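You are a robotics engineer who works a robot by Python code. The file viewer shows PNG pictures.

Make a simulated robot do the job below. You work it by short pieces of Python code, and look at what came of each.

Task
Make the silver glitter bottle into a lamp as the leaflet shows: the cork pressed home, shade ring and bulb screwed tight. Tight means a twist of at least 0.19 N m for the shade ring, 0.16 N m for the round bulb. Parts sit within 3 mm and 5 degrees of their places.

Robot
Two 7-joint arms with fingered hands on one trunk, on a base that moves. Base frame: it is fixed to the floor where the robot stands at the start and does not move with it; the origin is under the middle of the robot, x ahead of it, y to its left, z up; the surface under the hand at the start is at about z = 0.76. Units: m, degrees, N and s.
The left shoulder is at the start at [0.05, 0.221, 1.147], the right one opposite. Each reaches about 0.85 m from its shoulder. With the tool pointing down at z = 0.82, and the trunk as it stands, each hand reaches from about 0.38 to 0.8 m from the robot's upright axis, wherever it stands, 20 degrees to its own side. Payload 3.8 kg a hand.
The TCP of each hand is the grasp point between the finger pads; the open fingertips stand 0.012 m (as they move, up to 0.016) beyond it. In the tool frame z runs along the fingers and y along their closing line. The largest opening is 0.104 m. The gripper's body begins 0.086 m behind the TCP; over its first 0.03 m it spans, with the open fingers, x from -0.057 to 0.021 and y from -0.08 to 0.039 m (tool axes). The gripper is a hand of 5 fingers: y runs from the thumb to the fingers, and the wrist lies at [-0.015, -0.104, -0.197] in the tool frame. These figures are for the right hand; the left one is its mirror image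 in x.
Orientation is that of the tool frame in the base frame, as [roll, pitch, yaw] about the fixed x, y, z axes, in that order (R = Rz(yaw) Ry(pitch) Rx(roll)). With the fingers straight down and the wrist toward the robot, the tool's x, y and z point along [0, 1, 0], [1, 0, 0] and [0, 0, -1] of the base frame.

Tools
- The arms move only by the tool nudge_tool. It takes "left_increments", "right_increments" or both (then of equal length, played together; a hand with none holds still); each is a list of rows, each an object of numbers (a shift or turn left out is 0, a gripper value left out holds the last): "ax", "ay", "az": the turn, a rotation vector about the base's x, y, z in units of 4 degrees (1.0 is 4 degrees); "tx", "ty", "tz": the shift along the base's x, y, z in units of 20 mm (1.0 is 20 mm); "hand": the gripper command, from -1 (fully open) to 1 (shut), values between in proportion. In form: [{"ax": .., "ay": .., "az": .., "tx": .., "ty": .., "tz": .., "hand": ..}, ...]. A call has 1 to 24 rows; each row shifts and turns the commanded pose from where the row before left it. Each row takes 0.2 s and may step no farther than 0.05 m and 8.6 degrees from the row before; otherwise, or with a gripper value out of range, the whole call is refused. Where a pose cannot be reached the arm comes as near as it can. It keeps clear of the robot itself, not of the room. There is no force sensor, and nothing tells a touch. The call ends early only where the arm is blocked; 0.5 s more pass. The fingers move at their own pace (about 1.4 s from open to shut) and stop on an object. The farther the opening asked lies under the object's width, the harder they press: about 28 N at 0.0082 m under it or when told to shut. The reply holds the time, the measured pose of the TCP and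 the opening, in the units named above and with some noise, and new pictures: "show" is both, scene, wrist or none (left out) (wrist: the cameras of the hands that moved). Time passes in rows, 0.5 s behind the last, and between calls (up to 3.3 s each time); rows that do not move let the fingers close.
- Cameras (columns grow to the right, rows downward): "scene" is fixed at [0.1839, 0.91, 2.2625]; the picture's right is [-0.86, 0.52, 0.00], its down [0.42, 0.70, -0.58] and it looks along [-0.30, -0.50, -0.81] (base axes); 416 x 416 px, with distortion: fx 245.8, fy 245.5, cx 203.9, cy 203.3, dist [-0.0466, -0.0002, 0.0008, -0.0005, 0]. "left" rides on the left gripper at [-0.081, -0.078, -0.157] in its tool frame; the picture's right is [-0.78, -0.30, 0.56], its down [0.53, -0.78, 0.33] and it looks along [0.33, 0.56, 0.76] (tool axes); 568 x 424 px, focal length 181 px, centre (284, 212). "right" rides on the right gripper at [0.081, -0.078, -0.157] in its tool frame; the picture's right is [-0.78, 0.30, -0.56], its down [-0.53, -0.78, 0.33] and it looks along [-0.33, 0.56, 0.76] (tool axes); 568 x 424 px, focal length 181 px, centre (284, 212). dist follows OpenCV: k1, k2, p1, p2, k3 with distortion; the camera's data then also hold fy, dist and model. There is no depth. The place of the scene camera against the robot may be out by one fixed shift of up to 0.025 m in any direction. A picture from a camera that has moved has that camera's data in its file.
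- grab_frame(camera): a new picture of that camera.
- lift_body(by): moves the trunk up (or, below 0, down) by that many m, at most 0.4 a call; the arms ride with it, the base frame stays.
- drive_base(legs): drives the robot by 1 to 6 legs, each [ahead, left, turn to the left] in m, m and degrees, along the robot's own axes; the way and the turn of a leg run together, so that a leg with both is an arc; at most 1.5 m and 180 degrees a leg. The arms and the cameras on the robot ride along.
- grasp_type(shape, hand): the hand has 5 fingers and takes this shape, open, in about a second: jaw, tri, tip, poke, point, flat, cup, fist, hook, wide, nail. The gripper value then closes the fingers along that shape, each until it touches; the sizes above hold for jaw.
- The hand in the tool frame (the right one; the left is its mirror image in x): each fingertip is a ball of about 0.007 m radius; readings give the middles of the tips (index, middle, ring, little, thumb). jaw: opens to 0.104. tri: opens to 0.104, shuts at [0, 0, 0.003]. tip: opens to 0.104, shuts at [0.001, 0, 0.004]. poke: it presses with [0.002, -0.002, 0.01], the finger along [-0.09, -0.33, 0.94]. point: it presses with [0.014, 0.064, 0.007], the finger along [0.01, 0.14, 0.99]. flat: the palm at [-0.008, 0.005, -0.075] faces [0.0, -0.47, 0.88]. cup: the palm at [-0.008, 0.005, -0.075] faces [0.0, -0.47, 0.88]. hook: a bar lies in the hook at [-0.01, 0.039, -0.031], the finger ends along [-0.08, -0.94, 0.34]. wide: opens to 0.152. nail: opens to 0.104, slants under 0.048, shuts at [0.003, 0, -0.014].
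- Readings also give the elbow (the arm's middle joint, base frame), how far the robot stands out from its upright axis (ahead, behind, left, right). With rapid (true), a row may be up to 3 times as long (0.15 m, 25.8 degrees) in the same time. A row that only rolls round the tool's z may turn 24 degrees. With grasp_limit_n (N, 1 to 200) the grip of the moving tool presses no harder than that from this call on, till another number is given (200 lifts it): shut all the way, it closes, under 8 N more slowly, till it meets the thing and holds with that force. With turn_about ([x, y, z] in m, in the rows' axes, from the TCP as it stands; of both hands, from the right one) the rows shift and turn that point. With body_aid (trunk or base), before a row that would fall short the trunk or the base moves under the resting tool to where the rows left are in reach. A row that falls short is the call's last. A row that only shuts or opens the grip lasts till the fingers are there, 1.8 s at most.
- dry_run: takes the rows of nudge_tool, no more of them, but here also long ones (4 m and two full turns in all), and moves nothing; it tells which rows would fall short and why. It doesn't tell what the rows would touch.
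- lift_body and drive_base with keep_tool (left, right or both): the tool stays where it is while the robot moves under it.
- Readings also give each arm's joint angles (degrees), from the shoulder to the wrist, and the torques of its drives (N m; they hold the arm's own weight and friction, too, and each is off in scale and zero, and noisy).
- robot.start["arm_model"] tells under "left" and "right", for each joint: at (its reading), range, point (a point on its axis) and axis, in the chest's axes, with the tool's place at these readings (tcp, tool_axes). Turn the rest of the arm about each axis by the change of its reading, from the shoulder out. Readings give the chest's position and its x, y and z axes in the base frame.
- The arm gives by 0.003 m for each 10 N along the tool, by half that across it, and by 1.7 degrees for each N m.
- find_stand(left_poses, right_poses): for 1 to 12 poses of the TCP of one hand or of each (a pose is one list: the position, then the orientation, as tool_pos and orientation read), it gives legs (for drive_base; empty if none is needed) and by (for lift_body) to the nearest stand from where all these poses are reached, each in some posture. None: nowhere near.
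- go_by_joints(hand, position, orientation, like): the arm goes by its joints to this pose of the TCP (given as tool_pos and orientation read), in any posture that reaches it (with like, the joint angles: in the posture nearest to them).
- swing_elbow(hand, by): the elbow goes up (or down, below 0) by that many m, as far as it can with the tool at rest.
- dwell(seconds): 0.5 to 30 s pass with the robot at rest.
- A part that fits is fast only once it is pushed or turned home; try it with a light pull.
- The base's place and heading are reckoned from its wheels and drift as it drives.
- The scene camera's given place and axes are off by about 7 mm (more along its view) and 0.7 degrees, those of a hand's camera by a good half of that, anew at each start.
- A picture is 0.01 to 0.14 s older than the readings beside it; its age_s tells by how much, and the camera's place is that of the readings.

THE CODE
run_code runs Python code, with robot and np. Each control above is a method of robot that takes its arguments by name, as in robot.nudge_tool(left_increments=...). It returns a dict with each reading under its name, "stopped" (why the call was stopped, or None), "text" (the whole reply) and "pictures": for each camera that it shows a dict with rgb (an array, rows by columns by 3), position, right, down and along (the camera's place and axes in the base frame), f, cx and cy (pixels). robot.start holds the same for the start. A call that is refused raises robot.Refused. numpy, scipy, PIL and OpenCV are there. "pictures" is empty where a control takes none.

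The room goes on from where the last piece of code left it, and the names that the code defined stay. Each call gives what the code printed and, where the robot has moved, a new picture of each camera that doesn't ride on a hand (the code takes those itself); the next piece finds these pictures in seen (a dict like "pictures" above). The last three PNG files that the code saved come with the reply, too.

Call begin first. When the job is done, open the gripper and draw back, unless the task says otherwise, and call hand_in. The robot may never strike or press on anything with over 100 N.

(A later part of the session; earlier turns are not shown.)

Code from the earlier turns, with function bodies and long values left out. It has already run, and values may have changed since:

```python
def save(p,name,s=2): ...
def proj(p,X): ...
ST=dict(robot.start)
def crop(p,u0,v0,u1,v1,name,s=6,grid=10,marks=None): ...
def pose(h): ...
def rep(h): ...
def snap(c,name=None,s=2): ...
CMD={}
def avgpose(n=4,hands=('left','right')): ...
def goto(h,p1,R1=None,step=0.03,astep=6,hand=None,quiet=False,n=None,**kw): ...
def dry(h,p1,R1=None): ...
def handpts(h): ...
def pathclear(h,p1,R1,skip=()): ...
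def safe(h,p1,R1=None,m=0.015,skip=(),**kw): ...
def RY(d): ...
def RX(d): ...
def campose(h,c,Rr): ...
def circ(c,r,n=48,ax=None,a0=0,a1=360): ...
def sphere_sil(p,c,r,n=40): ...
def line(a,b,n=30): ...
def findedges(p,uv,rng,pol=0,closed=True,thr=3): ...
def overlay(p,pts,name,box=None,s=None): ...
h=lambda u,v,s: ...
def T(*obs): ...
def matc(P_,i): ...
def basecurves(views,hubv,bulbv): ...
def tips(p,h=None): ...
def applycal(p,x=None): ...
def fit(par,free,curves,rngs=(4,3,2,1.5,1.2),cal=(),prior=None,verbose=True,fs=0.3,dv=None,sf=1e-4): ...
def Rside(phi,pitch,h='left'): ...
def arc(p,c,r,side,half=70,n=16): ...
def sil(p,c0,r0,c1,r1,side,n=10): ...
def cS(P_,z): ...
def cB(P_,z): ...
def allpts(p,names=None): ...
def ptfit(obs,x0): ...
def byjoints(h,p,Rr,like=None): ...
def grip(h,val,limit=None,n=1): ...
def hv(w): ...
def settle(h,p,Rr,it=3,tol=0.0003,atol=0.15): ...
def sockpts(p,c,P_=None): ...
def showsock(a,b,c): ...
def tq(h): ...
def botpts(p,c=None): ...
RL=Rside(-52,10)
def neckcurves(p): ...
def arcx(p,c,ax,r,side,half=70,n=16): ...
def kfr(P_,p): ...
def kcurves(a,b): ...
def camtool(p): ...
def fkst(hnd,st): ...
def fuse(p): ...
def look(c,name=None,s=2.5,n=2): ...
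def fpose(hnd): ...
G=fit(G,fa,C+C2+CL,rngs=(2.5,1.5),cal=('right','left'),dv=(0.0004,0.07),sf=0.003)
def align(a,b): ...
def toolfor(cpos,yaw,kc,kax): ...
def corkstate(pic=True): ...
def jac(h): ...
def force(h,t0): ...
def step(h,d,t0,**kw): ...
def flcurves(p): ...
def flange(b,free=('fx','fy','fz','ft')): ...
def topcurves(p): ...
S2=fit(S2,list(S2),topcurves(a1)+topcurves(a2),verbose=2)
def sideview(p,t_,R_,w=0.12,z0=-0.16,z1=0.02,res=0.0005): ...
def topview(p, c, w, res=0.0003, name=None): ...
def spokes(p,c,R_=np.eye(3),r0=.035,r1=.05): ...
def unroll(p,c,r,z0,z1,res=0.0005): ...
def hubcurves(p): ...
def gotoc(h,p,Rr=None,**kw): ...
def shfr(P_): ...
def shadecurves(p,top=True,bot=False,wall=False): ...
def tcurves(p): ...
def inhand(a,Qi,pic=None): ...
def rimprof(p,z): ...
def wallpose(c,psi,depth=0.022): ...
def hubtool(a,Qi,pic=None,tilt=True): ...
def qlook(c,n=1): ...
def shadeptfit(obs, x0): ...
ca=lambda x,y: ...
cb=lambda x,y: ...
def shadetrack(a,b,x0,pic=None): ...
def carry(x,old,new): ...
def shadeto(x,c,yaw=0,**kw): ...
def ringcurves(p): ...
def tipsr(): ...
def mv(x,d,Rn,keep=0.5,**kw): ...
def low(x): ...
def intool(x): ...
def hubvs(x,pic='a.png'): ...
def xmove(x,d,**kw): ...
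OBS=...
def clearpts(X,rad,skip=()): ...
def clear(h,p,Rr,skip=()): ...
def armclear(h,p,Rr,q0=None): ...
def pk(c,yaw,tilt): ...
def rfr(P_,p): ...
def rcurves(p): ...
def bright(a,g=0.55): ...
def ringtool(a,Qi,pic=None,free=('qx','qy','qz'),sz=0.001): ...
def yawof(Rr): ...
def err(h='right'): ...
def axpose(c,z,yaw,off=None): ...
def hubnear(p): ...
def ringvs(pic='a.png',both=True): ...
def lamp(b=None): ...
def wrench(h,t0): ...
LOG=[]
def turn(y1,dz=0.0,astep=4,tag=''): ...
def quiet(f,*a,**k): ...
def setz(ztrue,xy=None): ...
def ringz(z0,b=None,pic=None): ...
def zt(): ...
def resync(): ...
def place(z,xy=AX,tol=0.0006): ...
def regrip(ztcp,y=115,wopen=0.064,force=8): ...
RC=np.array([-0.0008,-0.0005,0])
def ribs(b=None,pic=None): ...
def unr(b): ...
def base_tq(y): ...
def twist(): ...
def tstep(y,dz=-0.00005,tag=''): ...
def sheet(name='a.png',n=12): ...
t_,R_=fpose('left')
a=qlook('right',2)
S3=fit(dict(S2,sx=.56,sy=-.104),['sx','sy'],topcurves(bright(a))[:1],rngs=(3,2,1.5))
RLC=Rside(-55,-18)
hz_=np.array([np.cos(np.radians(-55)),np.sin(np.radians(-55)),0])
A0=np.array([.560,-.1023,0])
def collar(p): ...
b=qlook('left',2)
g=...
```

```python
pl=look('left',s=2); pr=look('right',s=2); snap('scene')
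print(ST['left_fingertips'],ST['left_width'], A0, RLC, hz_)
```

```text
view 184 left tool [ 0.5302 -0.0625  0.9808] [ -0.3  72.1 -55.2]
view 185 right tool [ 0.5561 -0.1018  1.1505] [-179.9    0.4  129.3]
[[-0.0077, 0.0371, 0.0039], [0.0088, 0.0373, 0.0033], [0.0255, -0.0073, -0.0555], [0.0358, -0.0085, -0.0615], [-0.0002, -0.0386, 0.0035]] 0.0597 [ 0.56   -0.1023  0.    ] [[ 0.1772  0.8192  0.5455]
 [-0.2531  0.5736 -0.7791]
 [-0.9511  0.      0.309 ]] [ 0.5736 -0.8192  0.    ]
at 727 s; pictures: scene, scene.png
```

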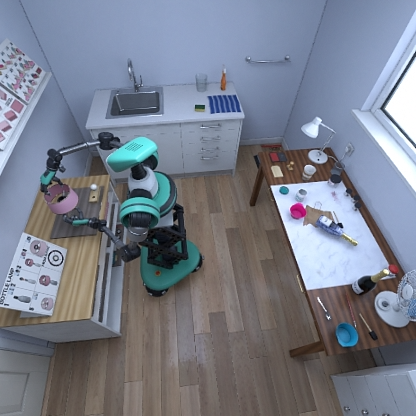

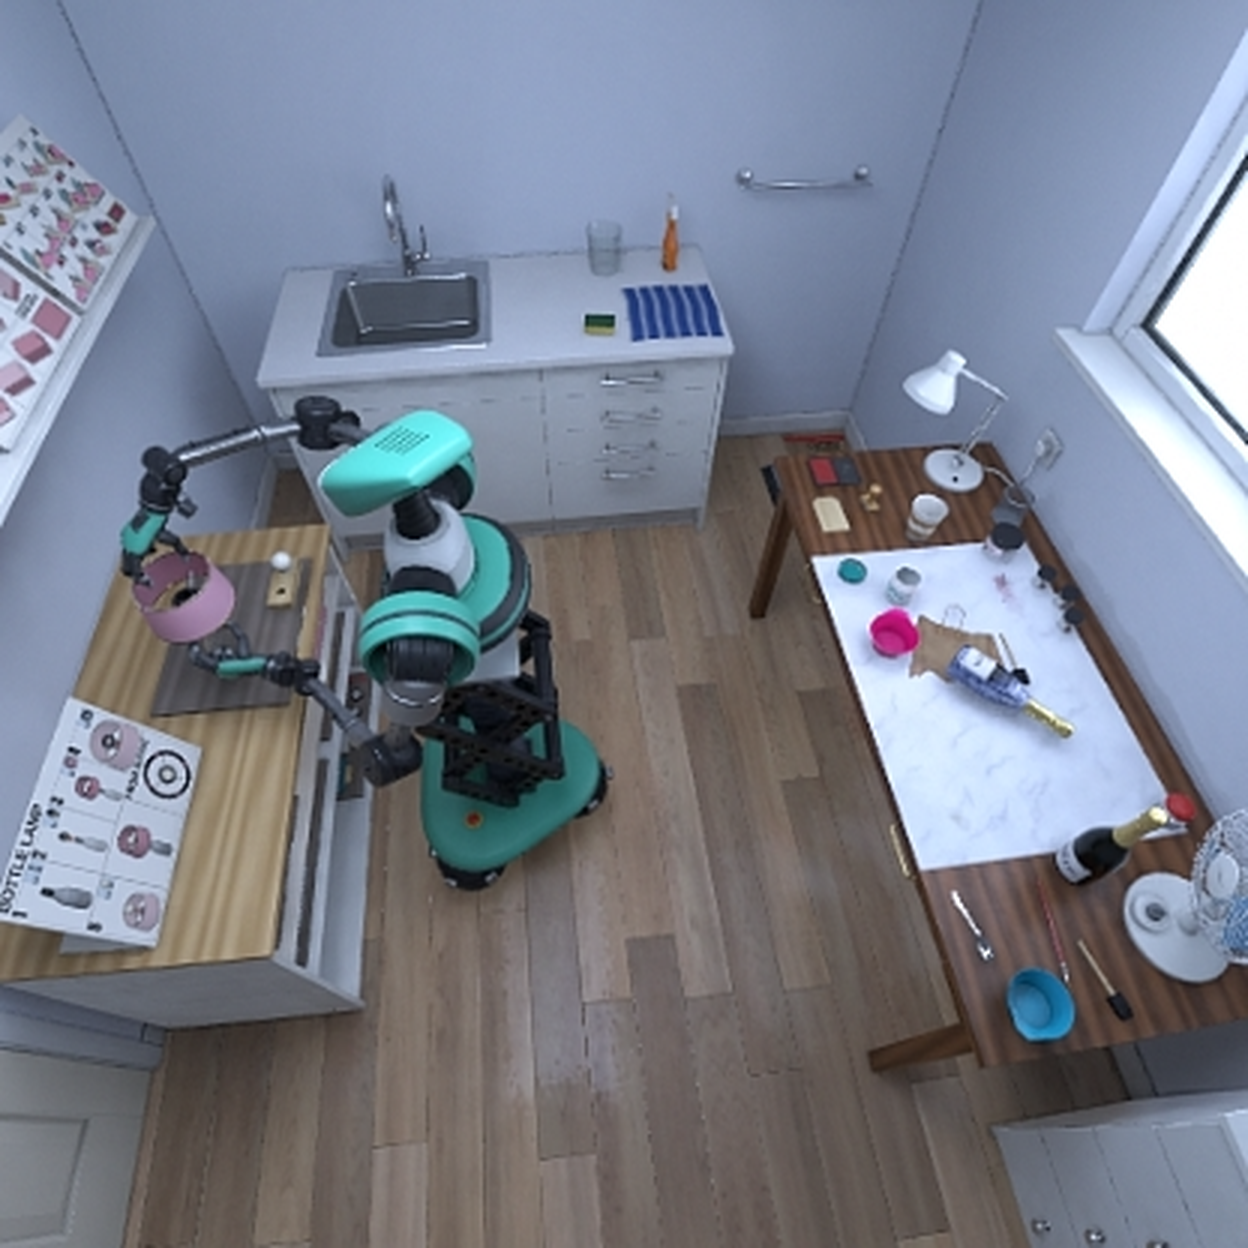

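```python
save(pl,'l.png',2); save(pr,'r.png',2)
```

```text
at 727 s; pictures: l.png, r.png
```

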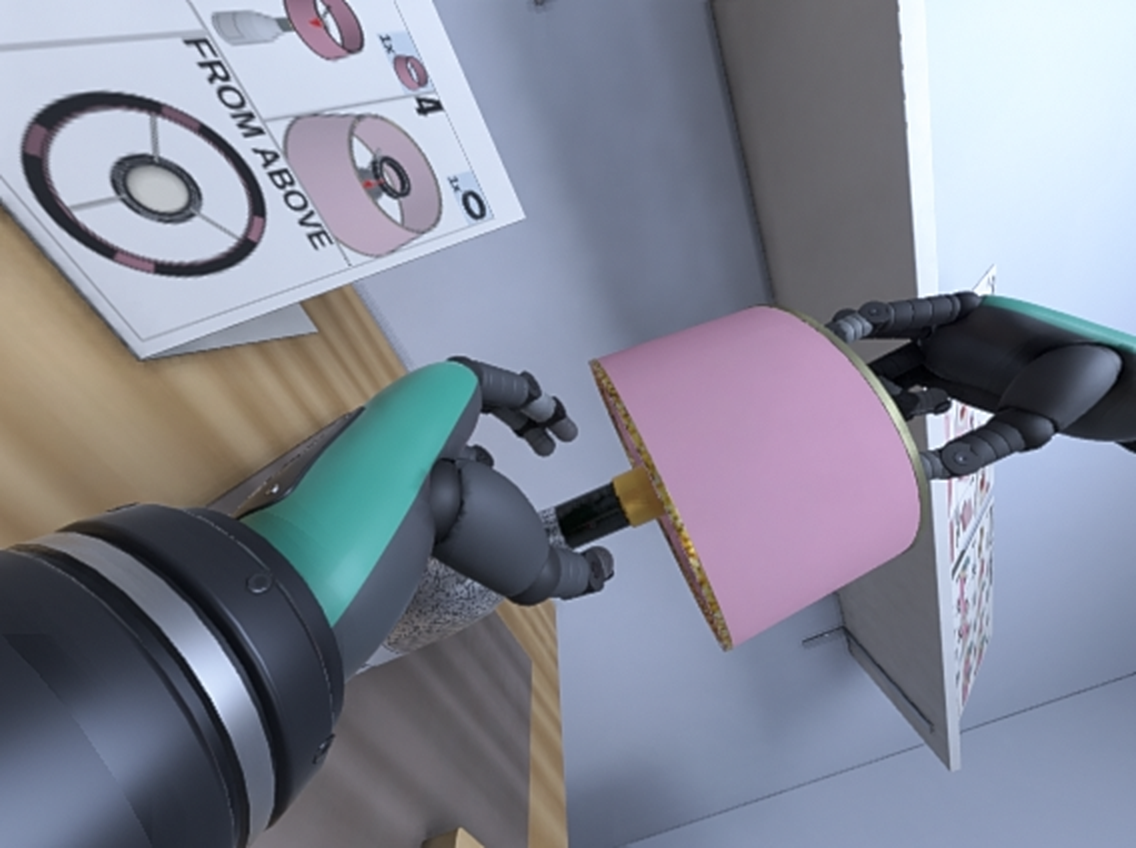

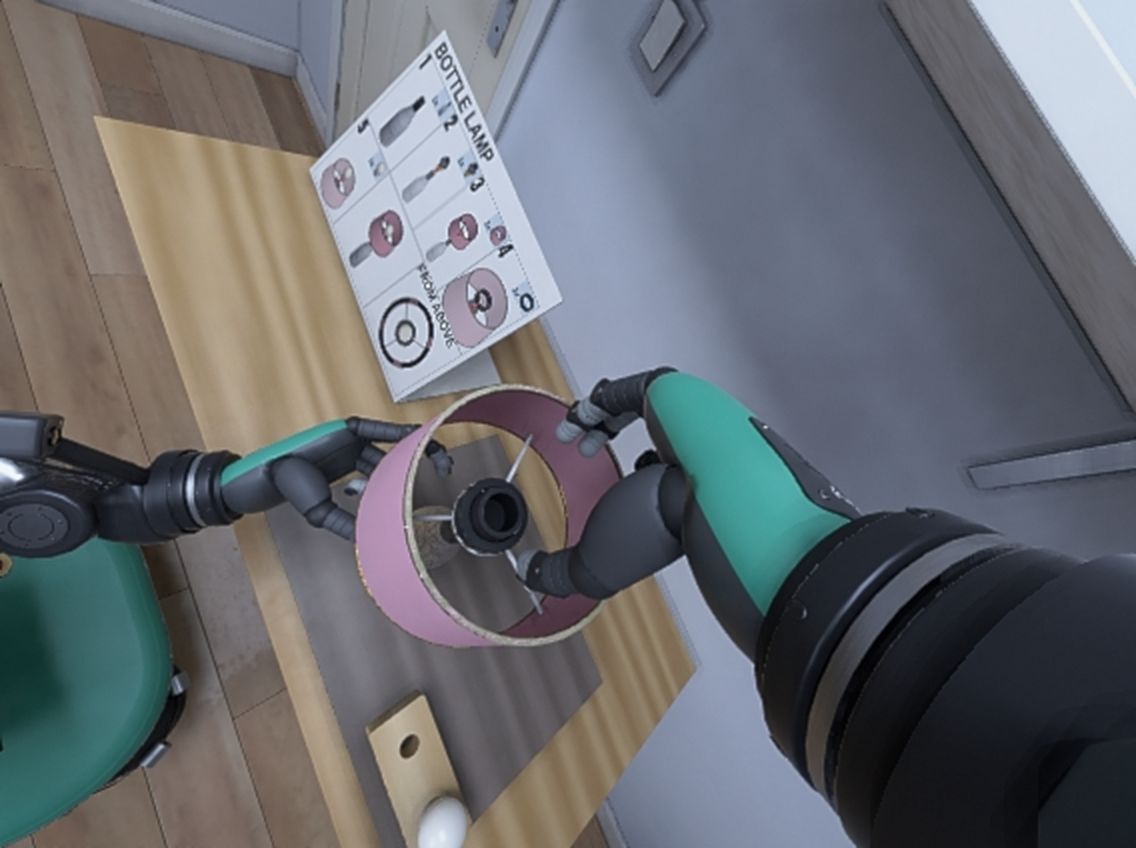

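```python
AX=np.array([0.5602,-0.1023])
goto('left',A0-0.03*hz_+[0,0,0.993],RLC,step=0.006)
goto('left',A0-0.015*hz_+[0,0,1.003],RLC,step=0.004)
pl=qlook('left',2); pr=qlook('right',2); crop(pl,200,150,400,340,'l.png',5); crop(pr,130,170,330,340,'r.png',5)
print(spokes(pr,[AX[0],AX[1],1.040],r0=.04,r1=.06))
```

```text
left W pos [ 0.5424 -0.0783  0.9936] ori [ -0.3  72.1 -55.2] w 0.0597 q [24.2, 11.8, -58.2, 80.1, 83.3, 41.1, 40.1] elb [0.142 0.258 0.989] t 728.3
left W pos [ 0.5515 -0.0909  1.0023] ori [ -0.3  72.1 -55.2] w 0.0597 q [25.5, 9.5, -57.4, 78.7, 84.1, 40.0, 38.4] elb [0.151 0.246 0.987] t 729.7
36.5
at 732 s; pictures: scene, l.png, r.png
```

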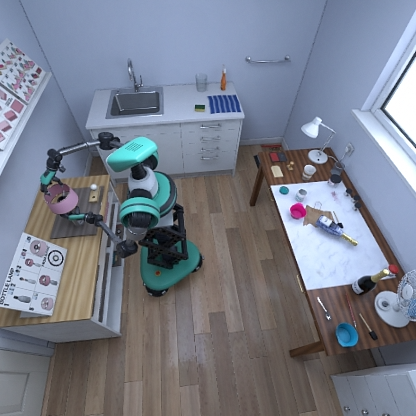

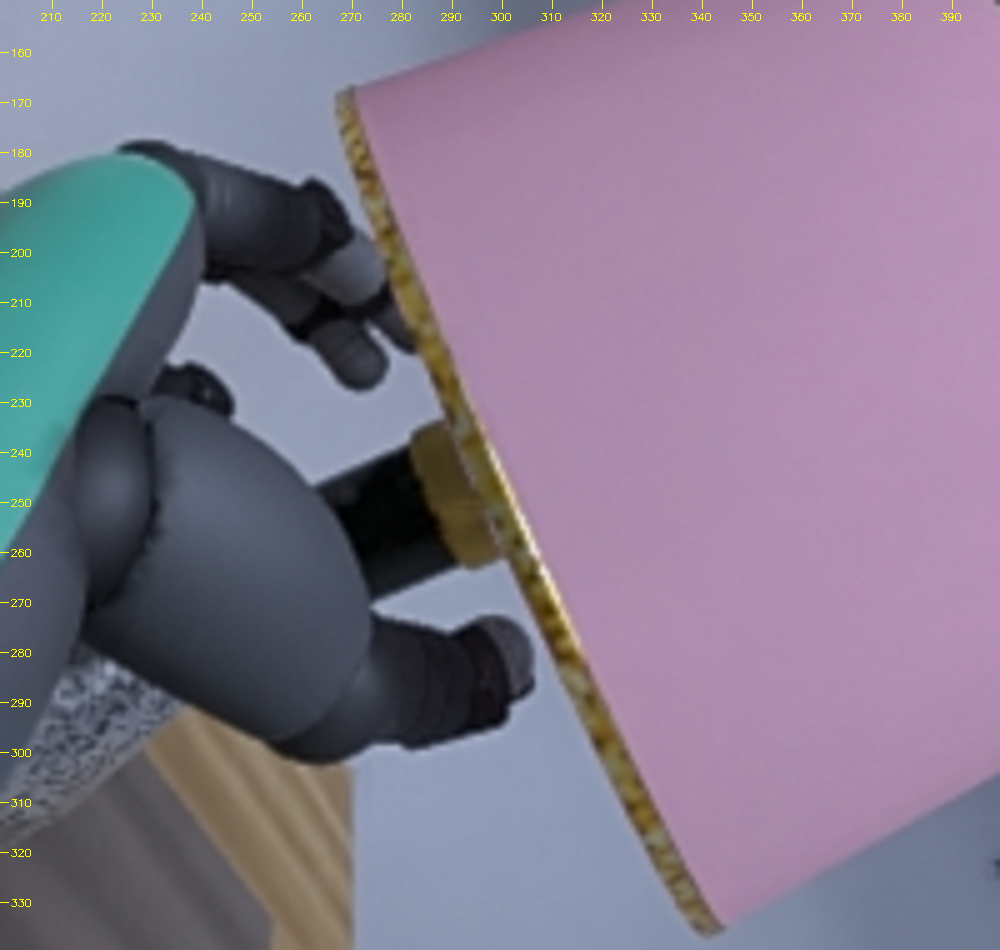

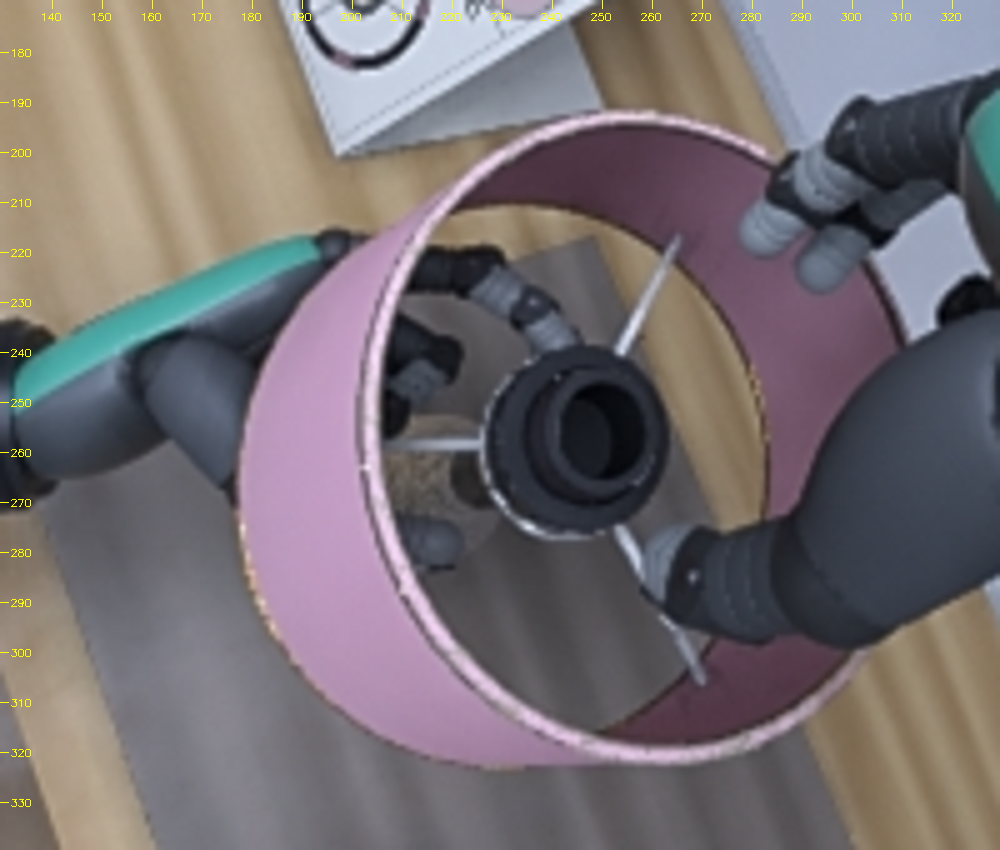

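```python
pc=A0+[0,0,1.011]-0.0035*RLC[:,2]
e=fpose('left')[0]-CMD['left'][0]; print(e)
goto('left',pc-0.5*e,RLC,step=0.003)
t_,R_=fpose('left'); print('pc',pc,'at',t_)
for tp in np.array(ST['left_fingertips']): 
    X=t_+R_@tp; print((X-A0).round(4), 'r %.4f az %.1f'%(np.linalg.norm((X-A0)[:2]),np.degrees(np.arctan2((X-A0)[1],(X-A0)[0]))))
pl=qlook('left',2); pr=qlook('right',2); crop(pl,200,150,400,340,'l.png',5); crop(pr,130,170,330,340,'r.png',5)
print(spokes(pr,[AX[0],AX[1],1.040],r0=.04,r1=.06), tq('left'))
```

```text
[-0.0002 -0.0007 -0.0006]
left W pos [ 0.5594 -0.0992  1.0097] ori [ -0.3  72.1 -55.2] w 0.0597 q [26.6, 7.5, -57.0, 77.1, 84.6, 39.4, 37.5] elb [0.152 0.235 0.99 ] t 733.0
pc [ 0.5581 -0.0996  1.0099] at [ 0.5591 -0.0997  1.0099]
[0.0302 0.0229 1.0184] r 0.0379 az 37.1
[0.0324 0.019  1.0027] r 0.0376 az 30.4
[-0.0328  0.0352  0.9686] r 0.0481 az 133.0
[-0.0353  0.0366  0.957 ] r 0.0508 az 134.0
[-0.0306 -0.0222  1.0112] r 0.0379 az -144.0
36.5 [ 8.32 -2.56  2.95  4.43 -0.84  0.65 -0.05]
at 735 s; pictures: scene, l.png, r.png
```

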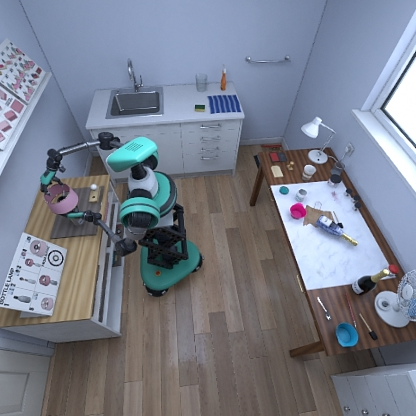

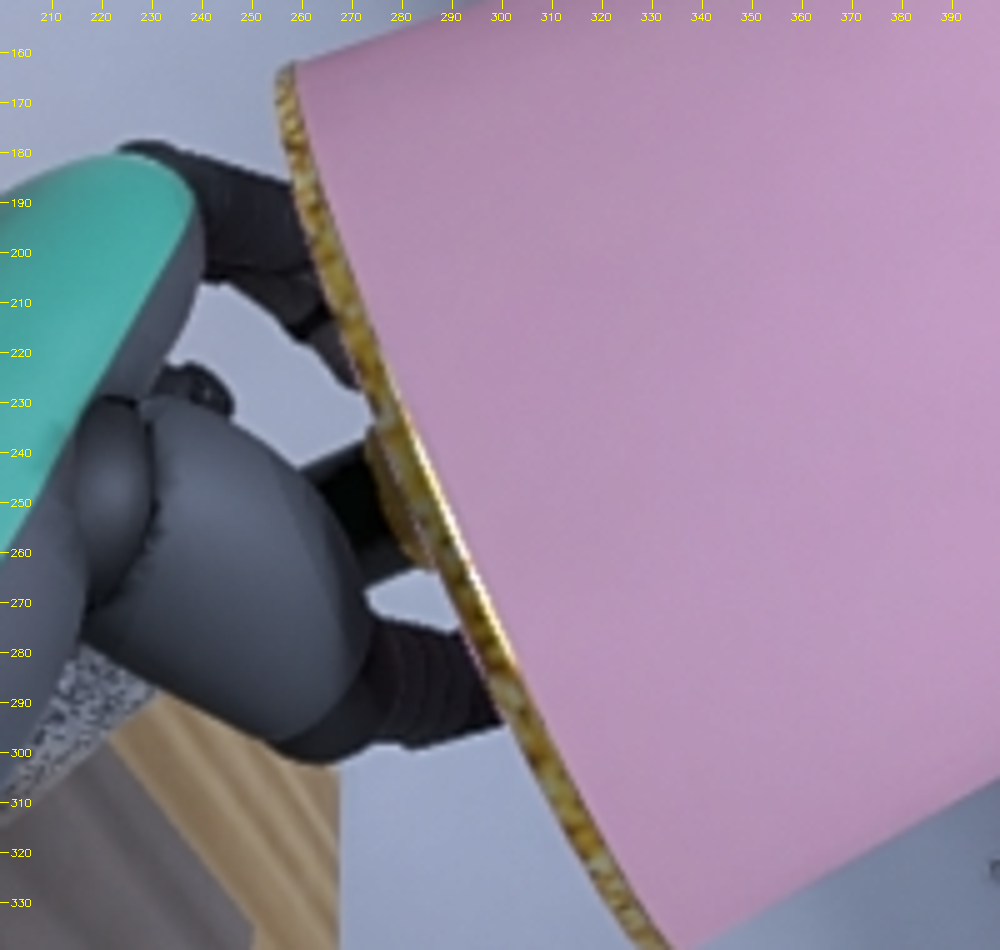

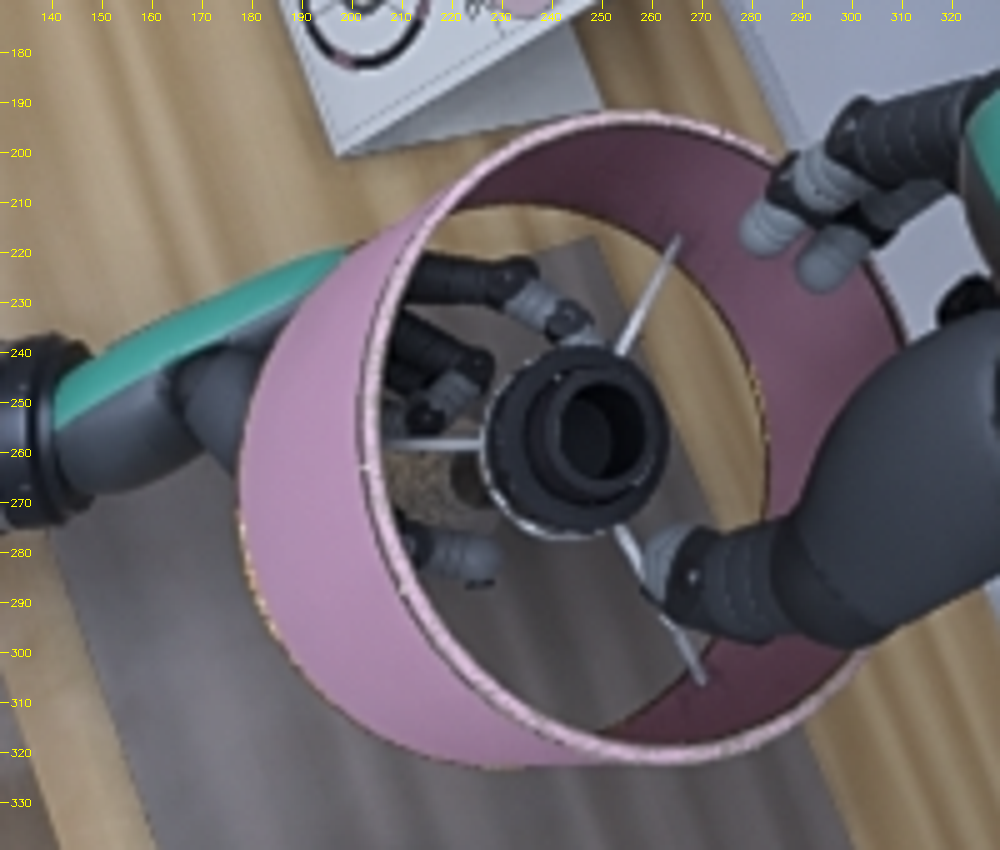

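```python
goto('left',CMD['left'][0]+[0,0,0.002],RLC,step=0.002)
tl0=tq('left'); print(tl0)
def ltips():
    t_,R_=fpose('left')
    for tp in np.array(ST['left_fingertips'])[[0,1,4]]: 
        X=t_+R_@tp; print('  z %.4f r %.4f az %.1f'%(X[2],np.linalg.norm((X-A0)[:2]),np.degrees(np.arctan2((X-A0)[1],(X-A0)[0]))),end=';')
    print(' w',ST['left_width'])
grip('left',1,limit=4,n=4); ltips(); print(force('left',tl0).round(1))
grip('left',1,limit=10,n=3); ltips(); print(force('left',tl0).round(1))
pl=qlook('left',2); pr=qlook('right',2); crop(pl,200,150,400,340,'l.png',5); crop(pr,130,170,330,340,'r.png',5)
print(spokes(pr,[AX[0],AX[1],1.040],r0=.04,r1=.06), tq('left'))
```

```text
left W pos [ 0.5593 -0.0999  1.0126] ori [ -0.3  72.1 -55.2] w 0.0597 q [26.5, 7.5, -56.7, 77.5, 84.9, 39.1, 37.0] elb [0.152 0.235 0.99 ] t 735.8
[ 8.37 -3.71  3.37  4.76 -0.93  0.5  -0.12]
left w 0.0292 tips [[-0.009, 0.0203, 0.0042], [0.0079, 0.0202, 0.0036], [0.025, -0.0071, -0.0611], [0.0364, -0.007, -0.0669], [-0.0001, -0.0254, 0.0026]]
  z 1.0224 r 0.0212 az 38.3;  z 1.0061 r 0.0213 az 25.7;  z 1.0135 r 0.0246 az -144.6; w 0.0292
[-1.6 -0.4 -0.2]
left w 0.0266 tips [[-0.009, 0.0203, 0.0042], [0.0086, 0.0187, 0.0042], [0.0252, -0.0051, -0.0644], [0.0373, -0.0065, -0.0703], [-0.0002, -0.0246, 0.0038]]
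  z 1.0224 r 0.0212 az 38.4;  z 1.0057 r 0.0200 az 22.9;  z 1.0140 r 0.0238 az -141.9; w 0.0266
[-2.2  0.1 -0.7]
35.5 [ 8.03 -2.79  2.52  5.27 -0.99  0.27 -0.15]
at 741 s; pictures: scene, l.png, r.png
```

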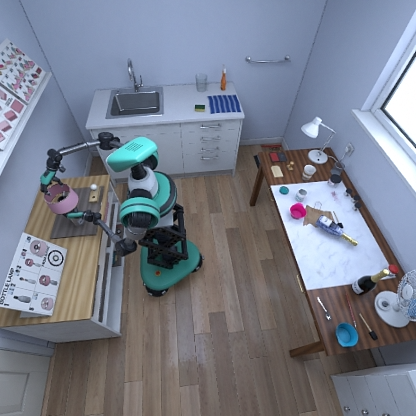

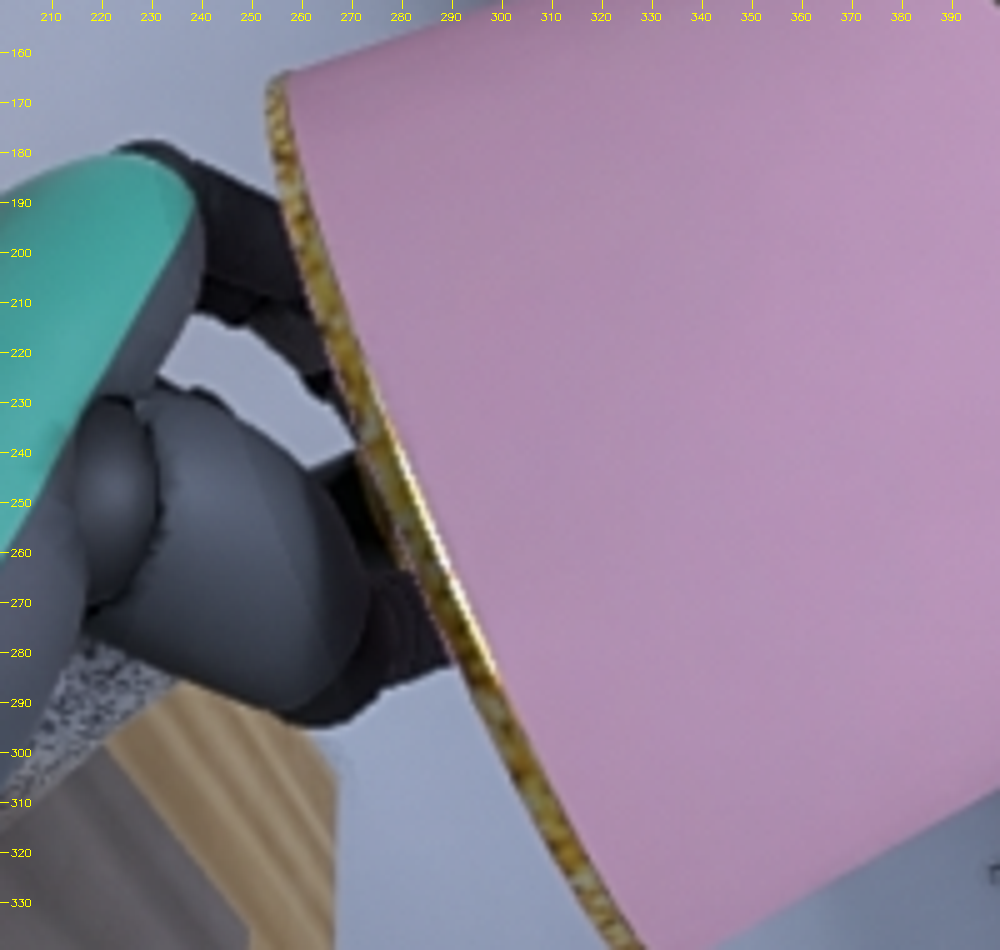

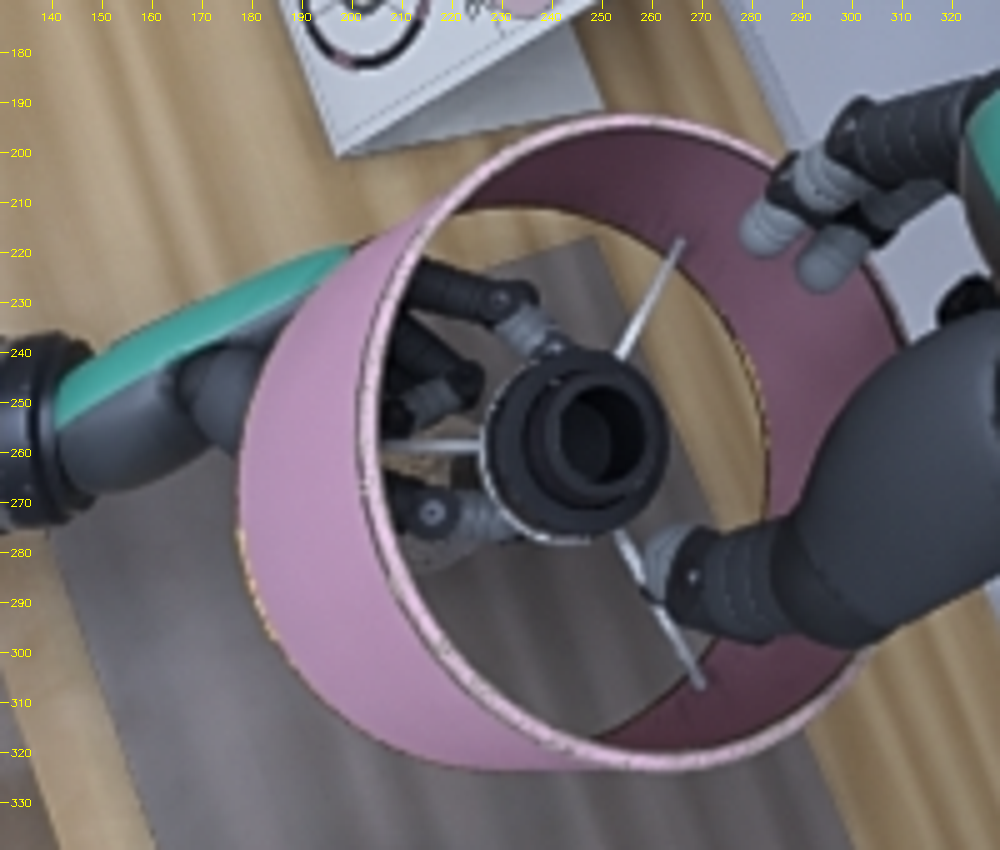

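```python
grip('left',1,limit=15,n=4); ltips(); print(force('left',tl0).round(1))
robot.dwell(seconds=1); quiet(grip,'left',1,n=1); ltips()
pr=qlook('right',3)
print(S2)
```

```text
left w 0.027 tips [[-0.0079, 0.0192, 0.0046], [0.0086, 0.0187, 0.0042], [0.0249, -0.0033, -0.0665], [0.0375, -0.0061, -0.0709], [-0.0002, -0.0246, 0.0038]]
  z 1.0216 r 0.0200 az 36.3;  z 1.0058 r 0.0200 az 22.7;  z 1.0140 r 0.0238 az -141.7; w 0.027
[-2.5  0.7 -0.8]
  z 1.0215 r 0.0200 az 36.3;  z 1.0057 r 0.0199 az 22.7;  z 1.0141 r 0.0239 az -141.7; w 0.027
{'sx': np.float64(0.5597356937487149), 'sy': np.float64(-0.104593717774447), 'sz': np.float64(1.0647264601839965)}
at 745 s; pictures: scene
```

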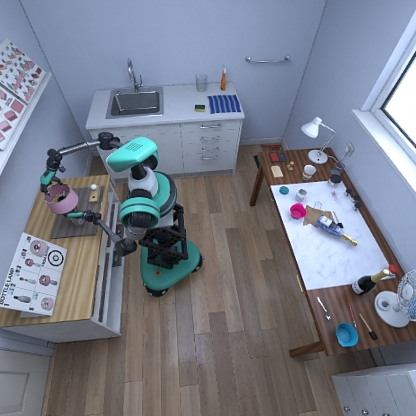

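```python
def sockfit(p,verbose=True,init=None):
    P0=dict(sx=AX[0],sy=AX[1],sz=1.0647) if init is None else dict(init)
    cv=[topcurves(p)[0]]
    return fit(P0,['sx','sy'],cv,rngs=(2,1.5,1.2),verbose=verbose)
S3=sockfit(pr)
crop(pr,215,225,280,290,'r.png',12,marks=proj(pr,circ([S3['sx'],S3['sy'],S3['sz']],G['sri'],24)))
print(G)
resync(); quiet(turn,115,astep=6); LOG.pop(); rep('right')
pr2=qlook('right',3); S4=sockfit(pr2)
S5=fit(dict(S4),['sx','sy','sz'],[topcurves(pr)[0],topcurves(pr2)[0]],rngs=(1.5,1.2))
crop(pr2,130,170,330,340,'r2.png',5)
print(spokes(pr2,[S5['sx'],S5['sy'],1.040],r0=.04,r1=.06))
```

```text
all med 0.181 {'sx': 0.5594, 'sy': -0.1022} {}
{'m0x': np.float64(0.4296536124419522), 'm0y': np.float64(-0.43302370075110885), 'm1x': np.float64(0.4316066349846961), 'm1y': np.float64(0.005101295647655816), 'm2x': np.float64(0.751641954630543), 'm2y': np.float64(0.003934041911196383), 'm3x': np.float64(0.7474382641544604), 'm3y': np.float64(-0.43516823123937587), 'mz': np.float64(0.7713831169359507), 'hx': np.float64(0.6456521688509403), 'hy': np.float64(-0.3026624804340083), 'hz': np.float64(0.7927440978767426), 'hri': np.float64(0.019907063025936818), 'hro': np.float64(0.029343706097783404), 'ux': np.float64(0.4799402074514784), 'uy': np.float64(-0.3779203859164613), 'uz': np.float64(0.8290322504087418), 'ur': np.float64(0.02332065933435479), 'rx': np.float64(0.6498627032207042), 'ry': np.float64(-0.1342199965044264), 'rz': np.float64(0.783543275453447), 'rri': np.float64(0.020327763294226666), 'rro': np.float64(0.0279307751502646), 'sx': np.float64(0.48031847393479166), 'sy': np.float64(-0.3019554210004372), 'sz': np.float64(0.8649082611539213), 'sri': np.float64(0.014137306832416301), 'sro': np.float64(0.0191080683734548), 'sfz': np.float64(0.8350907195444109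), 'sfr': np.float64(0.026817156220272777), 'sbz': np.float64(0.8015910668853278), 'sbr': np.float64(0.016671926983957853), 'tx': np.float64(0.6450126446315302), 'ty': np.float64(-0.3025033882793709), 'tz': np.float64(0.8715839267950644), 'tr': np.float64(0.07497262738698265), 'tbr': np.float64(0.08842136714324246), 'bx': np.float64(0.5611366055994751), 'by': np.float64(-0.10515297445085328), 'bz': np.float64(1.0007695894614816), 'bri': 0.0095, 'bro': np.float64(0.014441329330360015), 'bbr': np.float64(0.03389871635854683)}
right W pos [ 0.5539 -0.1026  1.1514] ori [ 179.9    0.2 -155.3] w 0.0663 q [90.6, 18.9, -61.2, 45.6, 106.8, -105.3, -80.2] elb [ 0.311 -0.288  1.255] t 747.7
all med 0.087 {'sx': 0.5594, 'sy': -0.1022} {}
all med 0.105 {'sx': 0.5594, 'sy': -0.1022, 'sz': 1.0645} {}
35.5
at 749 s; pictures: scene, r.png, r2.png
```

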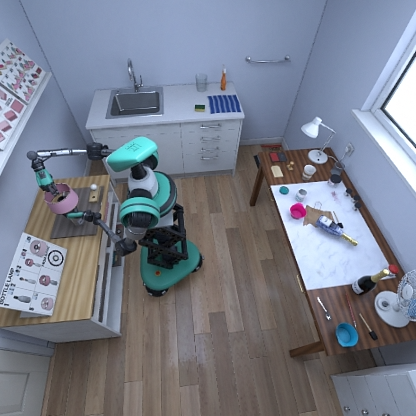

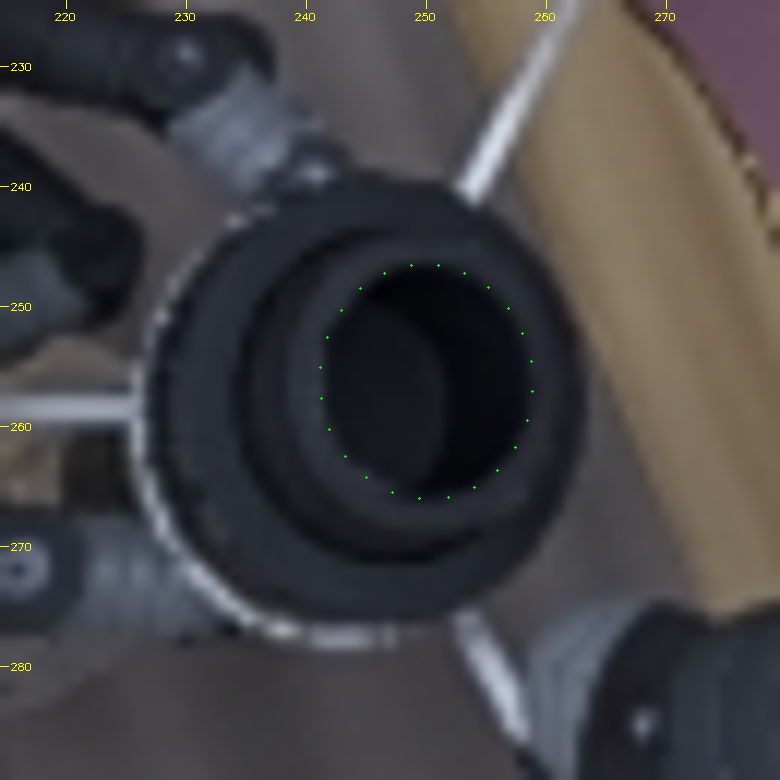

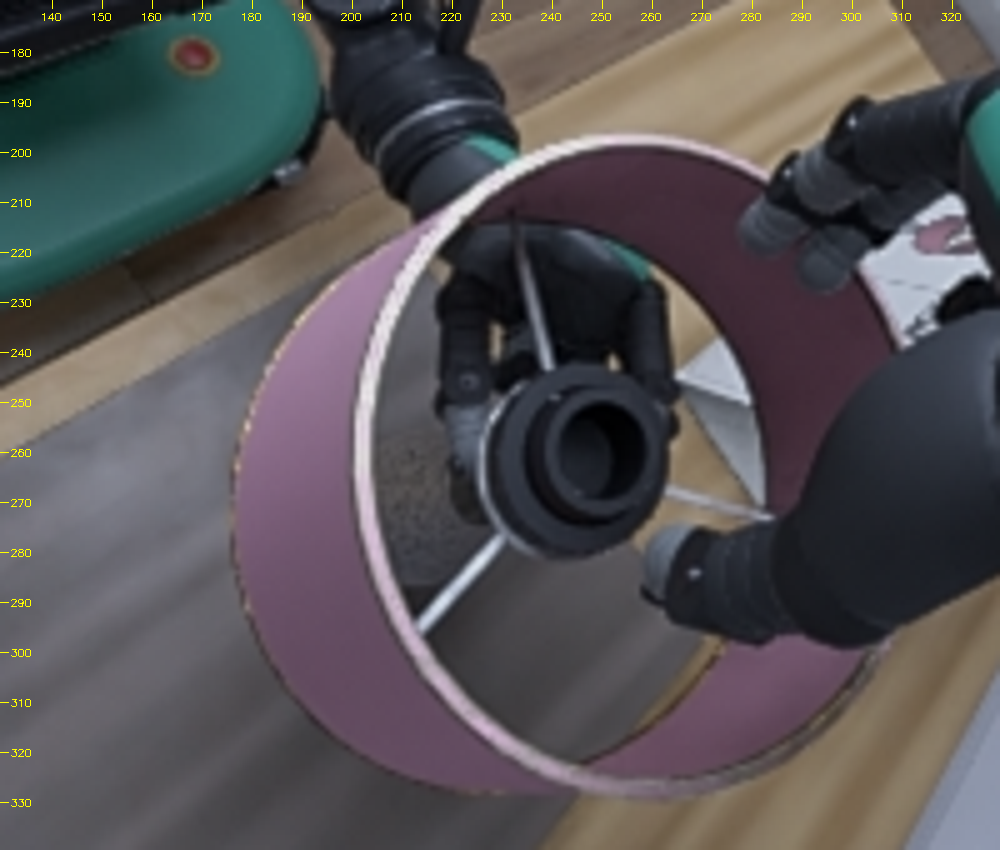

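```python
AX=np.array([0.5594,-0.1022]); A0=np.r_[AX,0]
# bore floor
for p in (pr,pr2):
    def fl(P_,p): return arc(p,[AX[0],AX[1],P_['fz']],G['sri'],'far',70)
    print(fit(dict(fz=1.042),['fz'],[('fl',p,fl,0,False)],rngs=(2,1.5,1.0)))
def place(z,xy=None,tol=0.0006):
    xy=AX if xy is None else xy
    for i in range(3):
        resync(); t_,R_=CMD['right']; d=np.r_[xy-(t_+R_@RC)[:2],z-t_[2]]
        if np.linalg.norm(d)<tol: break
        goto('right',t_+d*(1 if np.linalg.norm(d)>0.003 else 0.7),step=0.004,quiet=True)
    resync()
quiet(grip,'right',hv(0.064))
Rr=CMD['right'][1]
place(1.14,AX-0.003*Rr[:2,1]); rep('right')
```

```text
all med 0.105 {'fz': 1.0396} {}
{'fz': np.float64(1.03963837505035)}
all med 0.148 {'fz': 1.0398} {}
{'fz': np.float64(1.0398001142539874)}
right W pos [ 0.5589 -0.1047  1.1399] ori [ 179.9    0.1 -155.4] w 0.0663 q [89.9, 18.4, -61.4, 44.1, 106.0, -104.8, -81.8] elb [ 0.311 -0.287  1.251] t 751.3
at 751 s; pictures: scene
```

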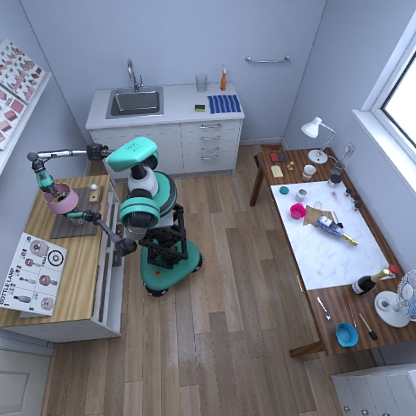

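```python
tr0=tq('right')
for z in (1.115,1.09):
    goto('right',np.r_[CMD['right'][0][:2],z],step=0.008); print(force('right',tr0).round(1))
place(1.072,AX-0.002*Rr[:2,1]); rep('right'); print(force('right',tr0).round(1))
pr=qlook('right',2); pl=qlook('left',2); save(pr,'r.png',2); save(pl,'l.png',2)
print(spokes(pr,[AX[0],AX[1],1.040],r0=.04,r1=.06)); ltips()
```

```text
right W pos [ 0.5581 -0.1058  1.1164] ori [ 179.9    0.1 -155.4] w 0.0663 q [87.0, 19.5, -61.3, 46.3, 105.2, -103.0, -82.3] elb [ 0.31  -0.293  1.239] t 752.5
[0.1 0.1 0.1]
right W pos [ 0.5592 -0.1059  1.0903] ori [ 179.8    0.1 -155.4] w 0.0663 q [84.3, 20.0, -61.3, 47.4, 104.2, -101.2, -83.4] elb [ 0.305 -0.293  1.226] t 753.7
[ 0.  -0.5  0.6]
right W pos [ 0.5583 -0.104   1.0713] ori [ 179.8    0.1 -155.4] w 0.0663 q [83.1, 20.7, -63.5, 48.1, 105.2, -98.9, -84.5] elb [ 0.307 -0.3    1.221] t 755.8
[-0.  -0.1  0.4]
36.0
  z 1.0220 r 0.0211 az 38.1;  z 1.0055 r 0.0212 az 21.9;  z 1.0139 r 0.0227 az -140.7; w 0.0256
at 758 s; pictures: scene, r.png, l.png
```

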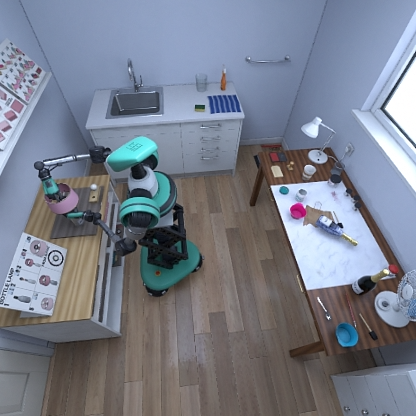

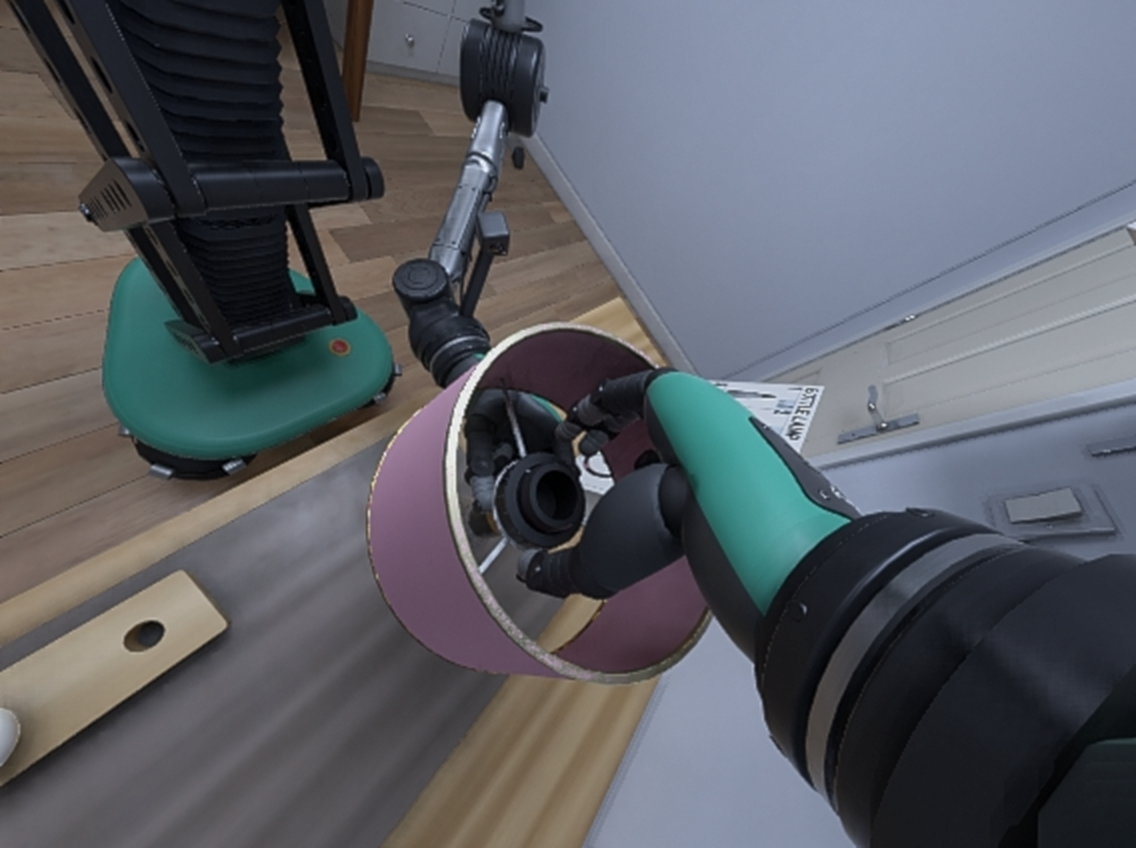

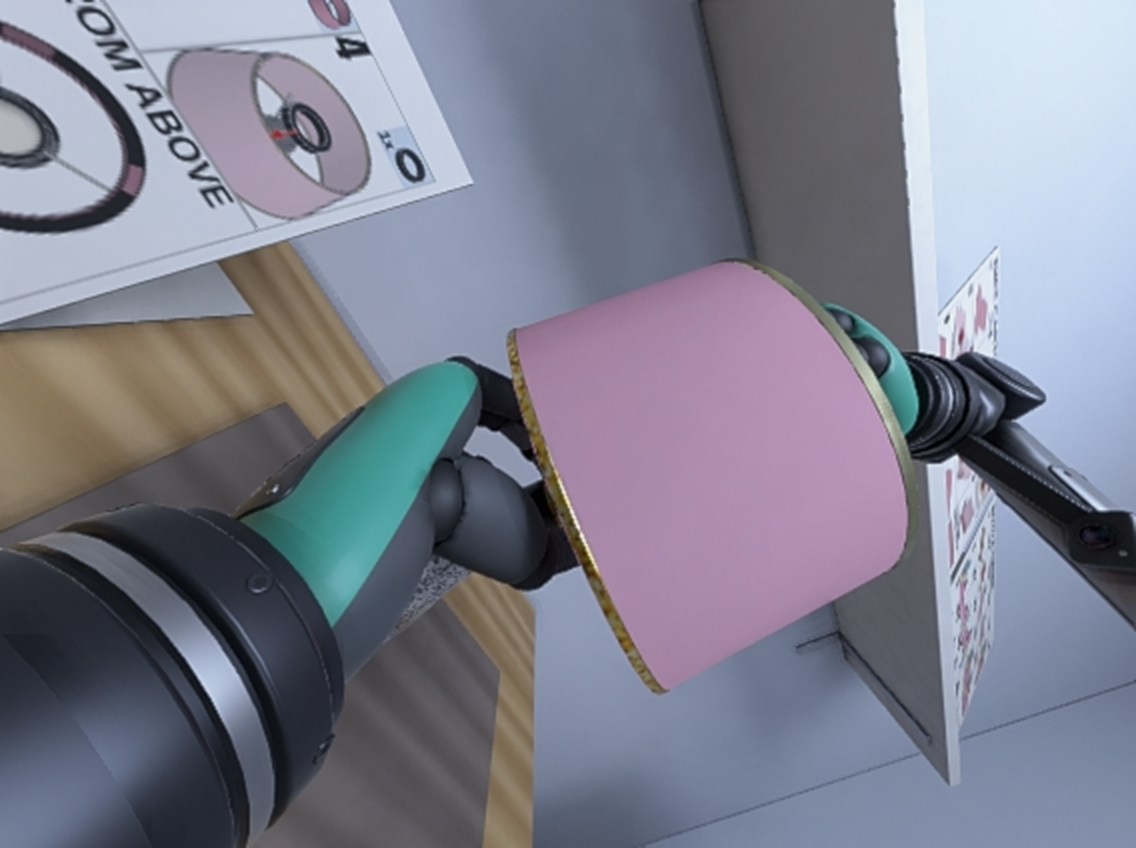

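```python
place(1.055); rep('right'); print('open',tq('right'),base_tq(115).round(2))
S6=sockfit(qlook('right',2))
quiet(grip,'right',1,limit=4,n=3); tipsr(); quiet(grip,'right',1,limit=10,n=2); tipsr()
t_,R_=fpose('right'); print('z %.4f'%t_[2],'xy',(((t_+R_@RC)[:2]-AX)*1e3).round(1),'tq',tq('right')); ltips()
pr=qlook('right',3); crop(pr,210,180,340,310,'r.png',8)
print(spokes(pr,[AX[0],AX[1],1.040],r0=.04,r1=.06))
```

```text
right W pos [ 0.5575 -0.1035  1.0543] ori [ 179.8    0.1 -155.4] w 0.0663 q [81.4, 20.7, -63.6, 48.3, 104.5, -97.7, -85.3] elb [ 0.306 -0.298  1.212] t 760.1
open [24.9   1.46  6.6   2.92  0.65  0.01 -0.17] [23.2   2.46  9.88  2.61  0.42  0.5  -0.11]
all med 0.056 {'sx': 0.5588, 'sy': -0.1029} {}
tips [[0.0096, 0.0308, 0.0042], [-0.0091, 0.0308, 0.0037], [-0.0005, -0.0342, 0.0033]] 0.049
tips [[0.0096, 0.0304, 0.0034], [-0.0091, 0.0308, 0.0037], [0.0002, -0.0333, 0.0025]] 0.0479
z 1.0544 xy [-0.6 -1.3] tq [24.71  1.27  6.67  3.31  0.7   0.07 -0.16]
  z 1.0214 r 0.0204 az 35.2;  z 1.0058 r 0.0211 az 21.9;  z 1.0142 r 0.0228 az -140.6; w 0.026
36.5
at 765 s; pictures: scene, r.png
```

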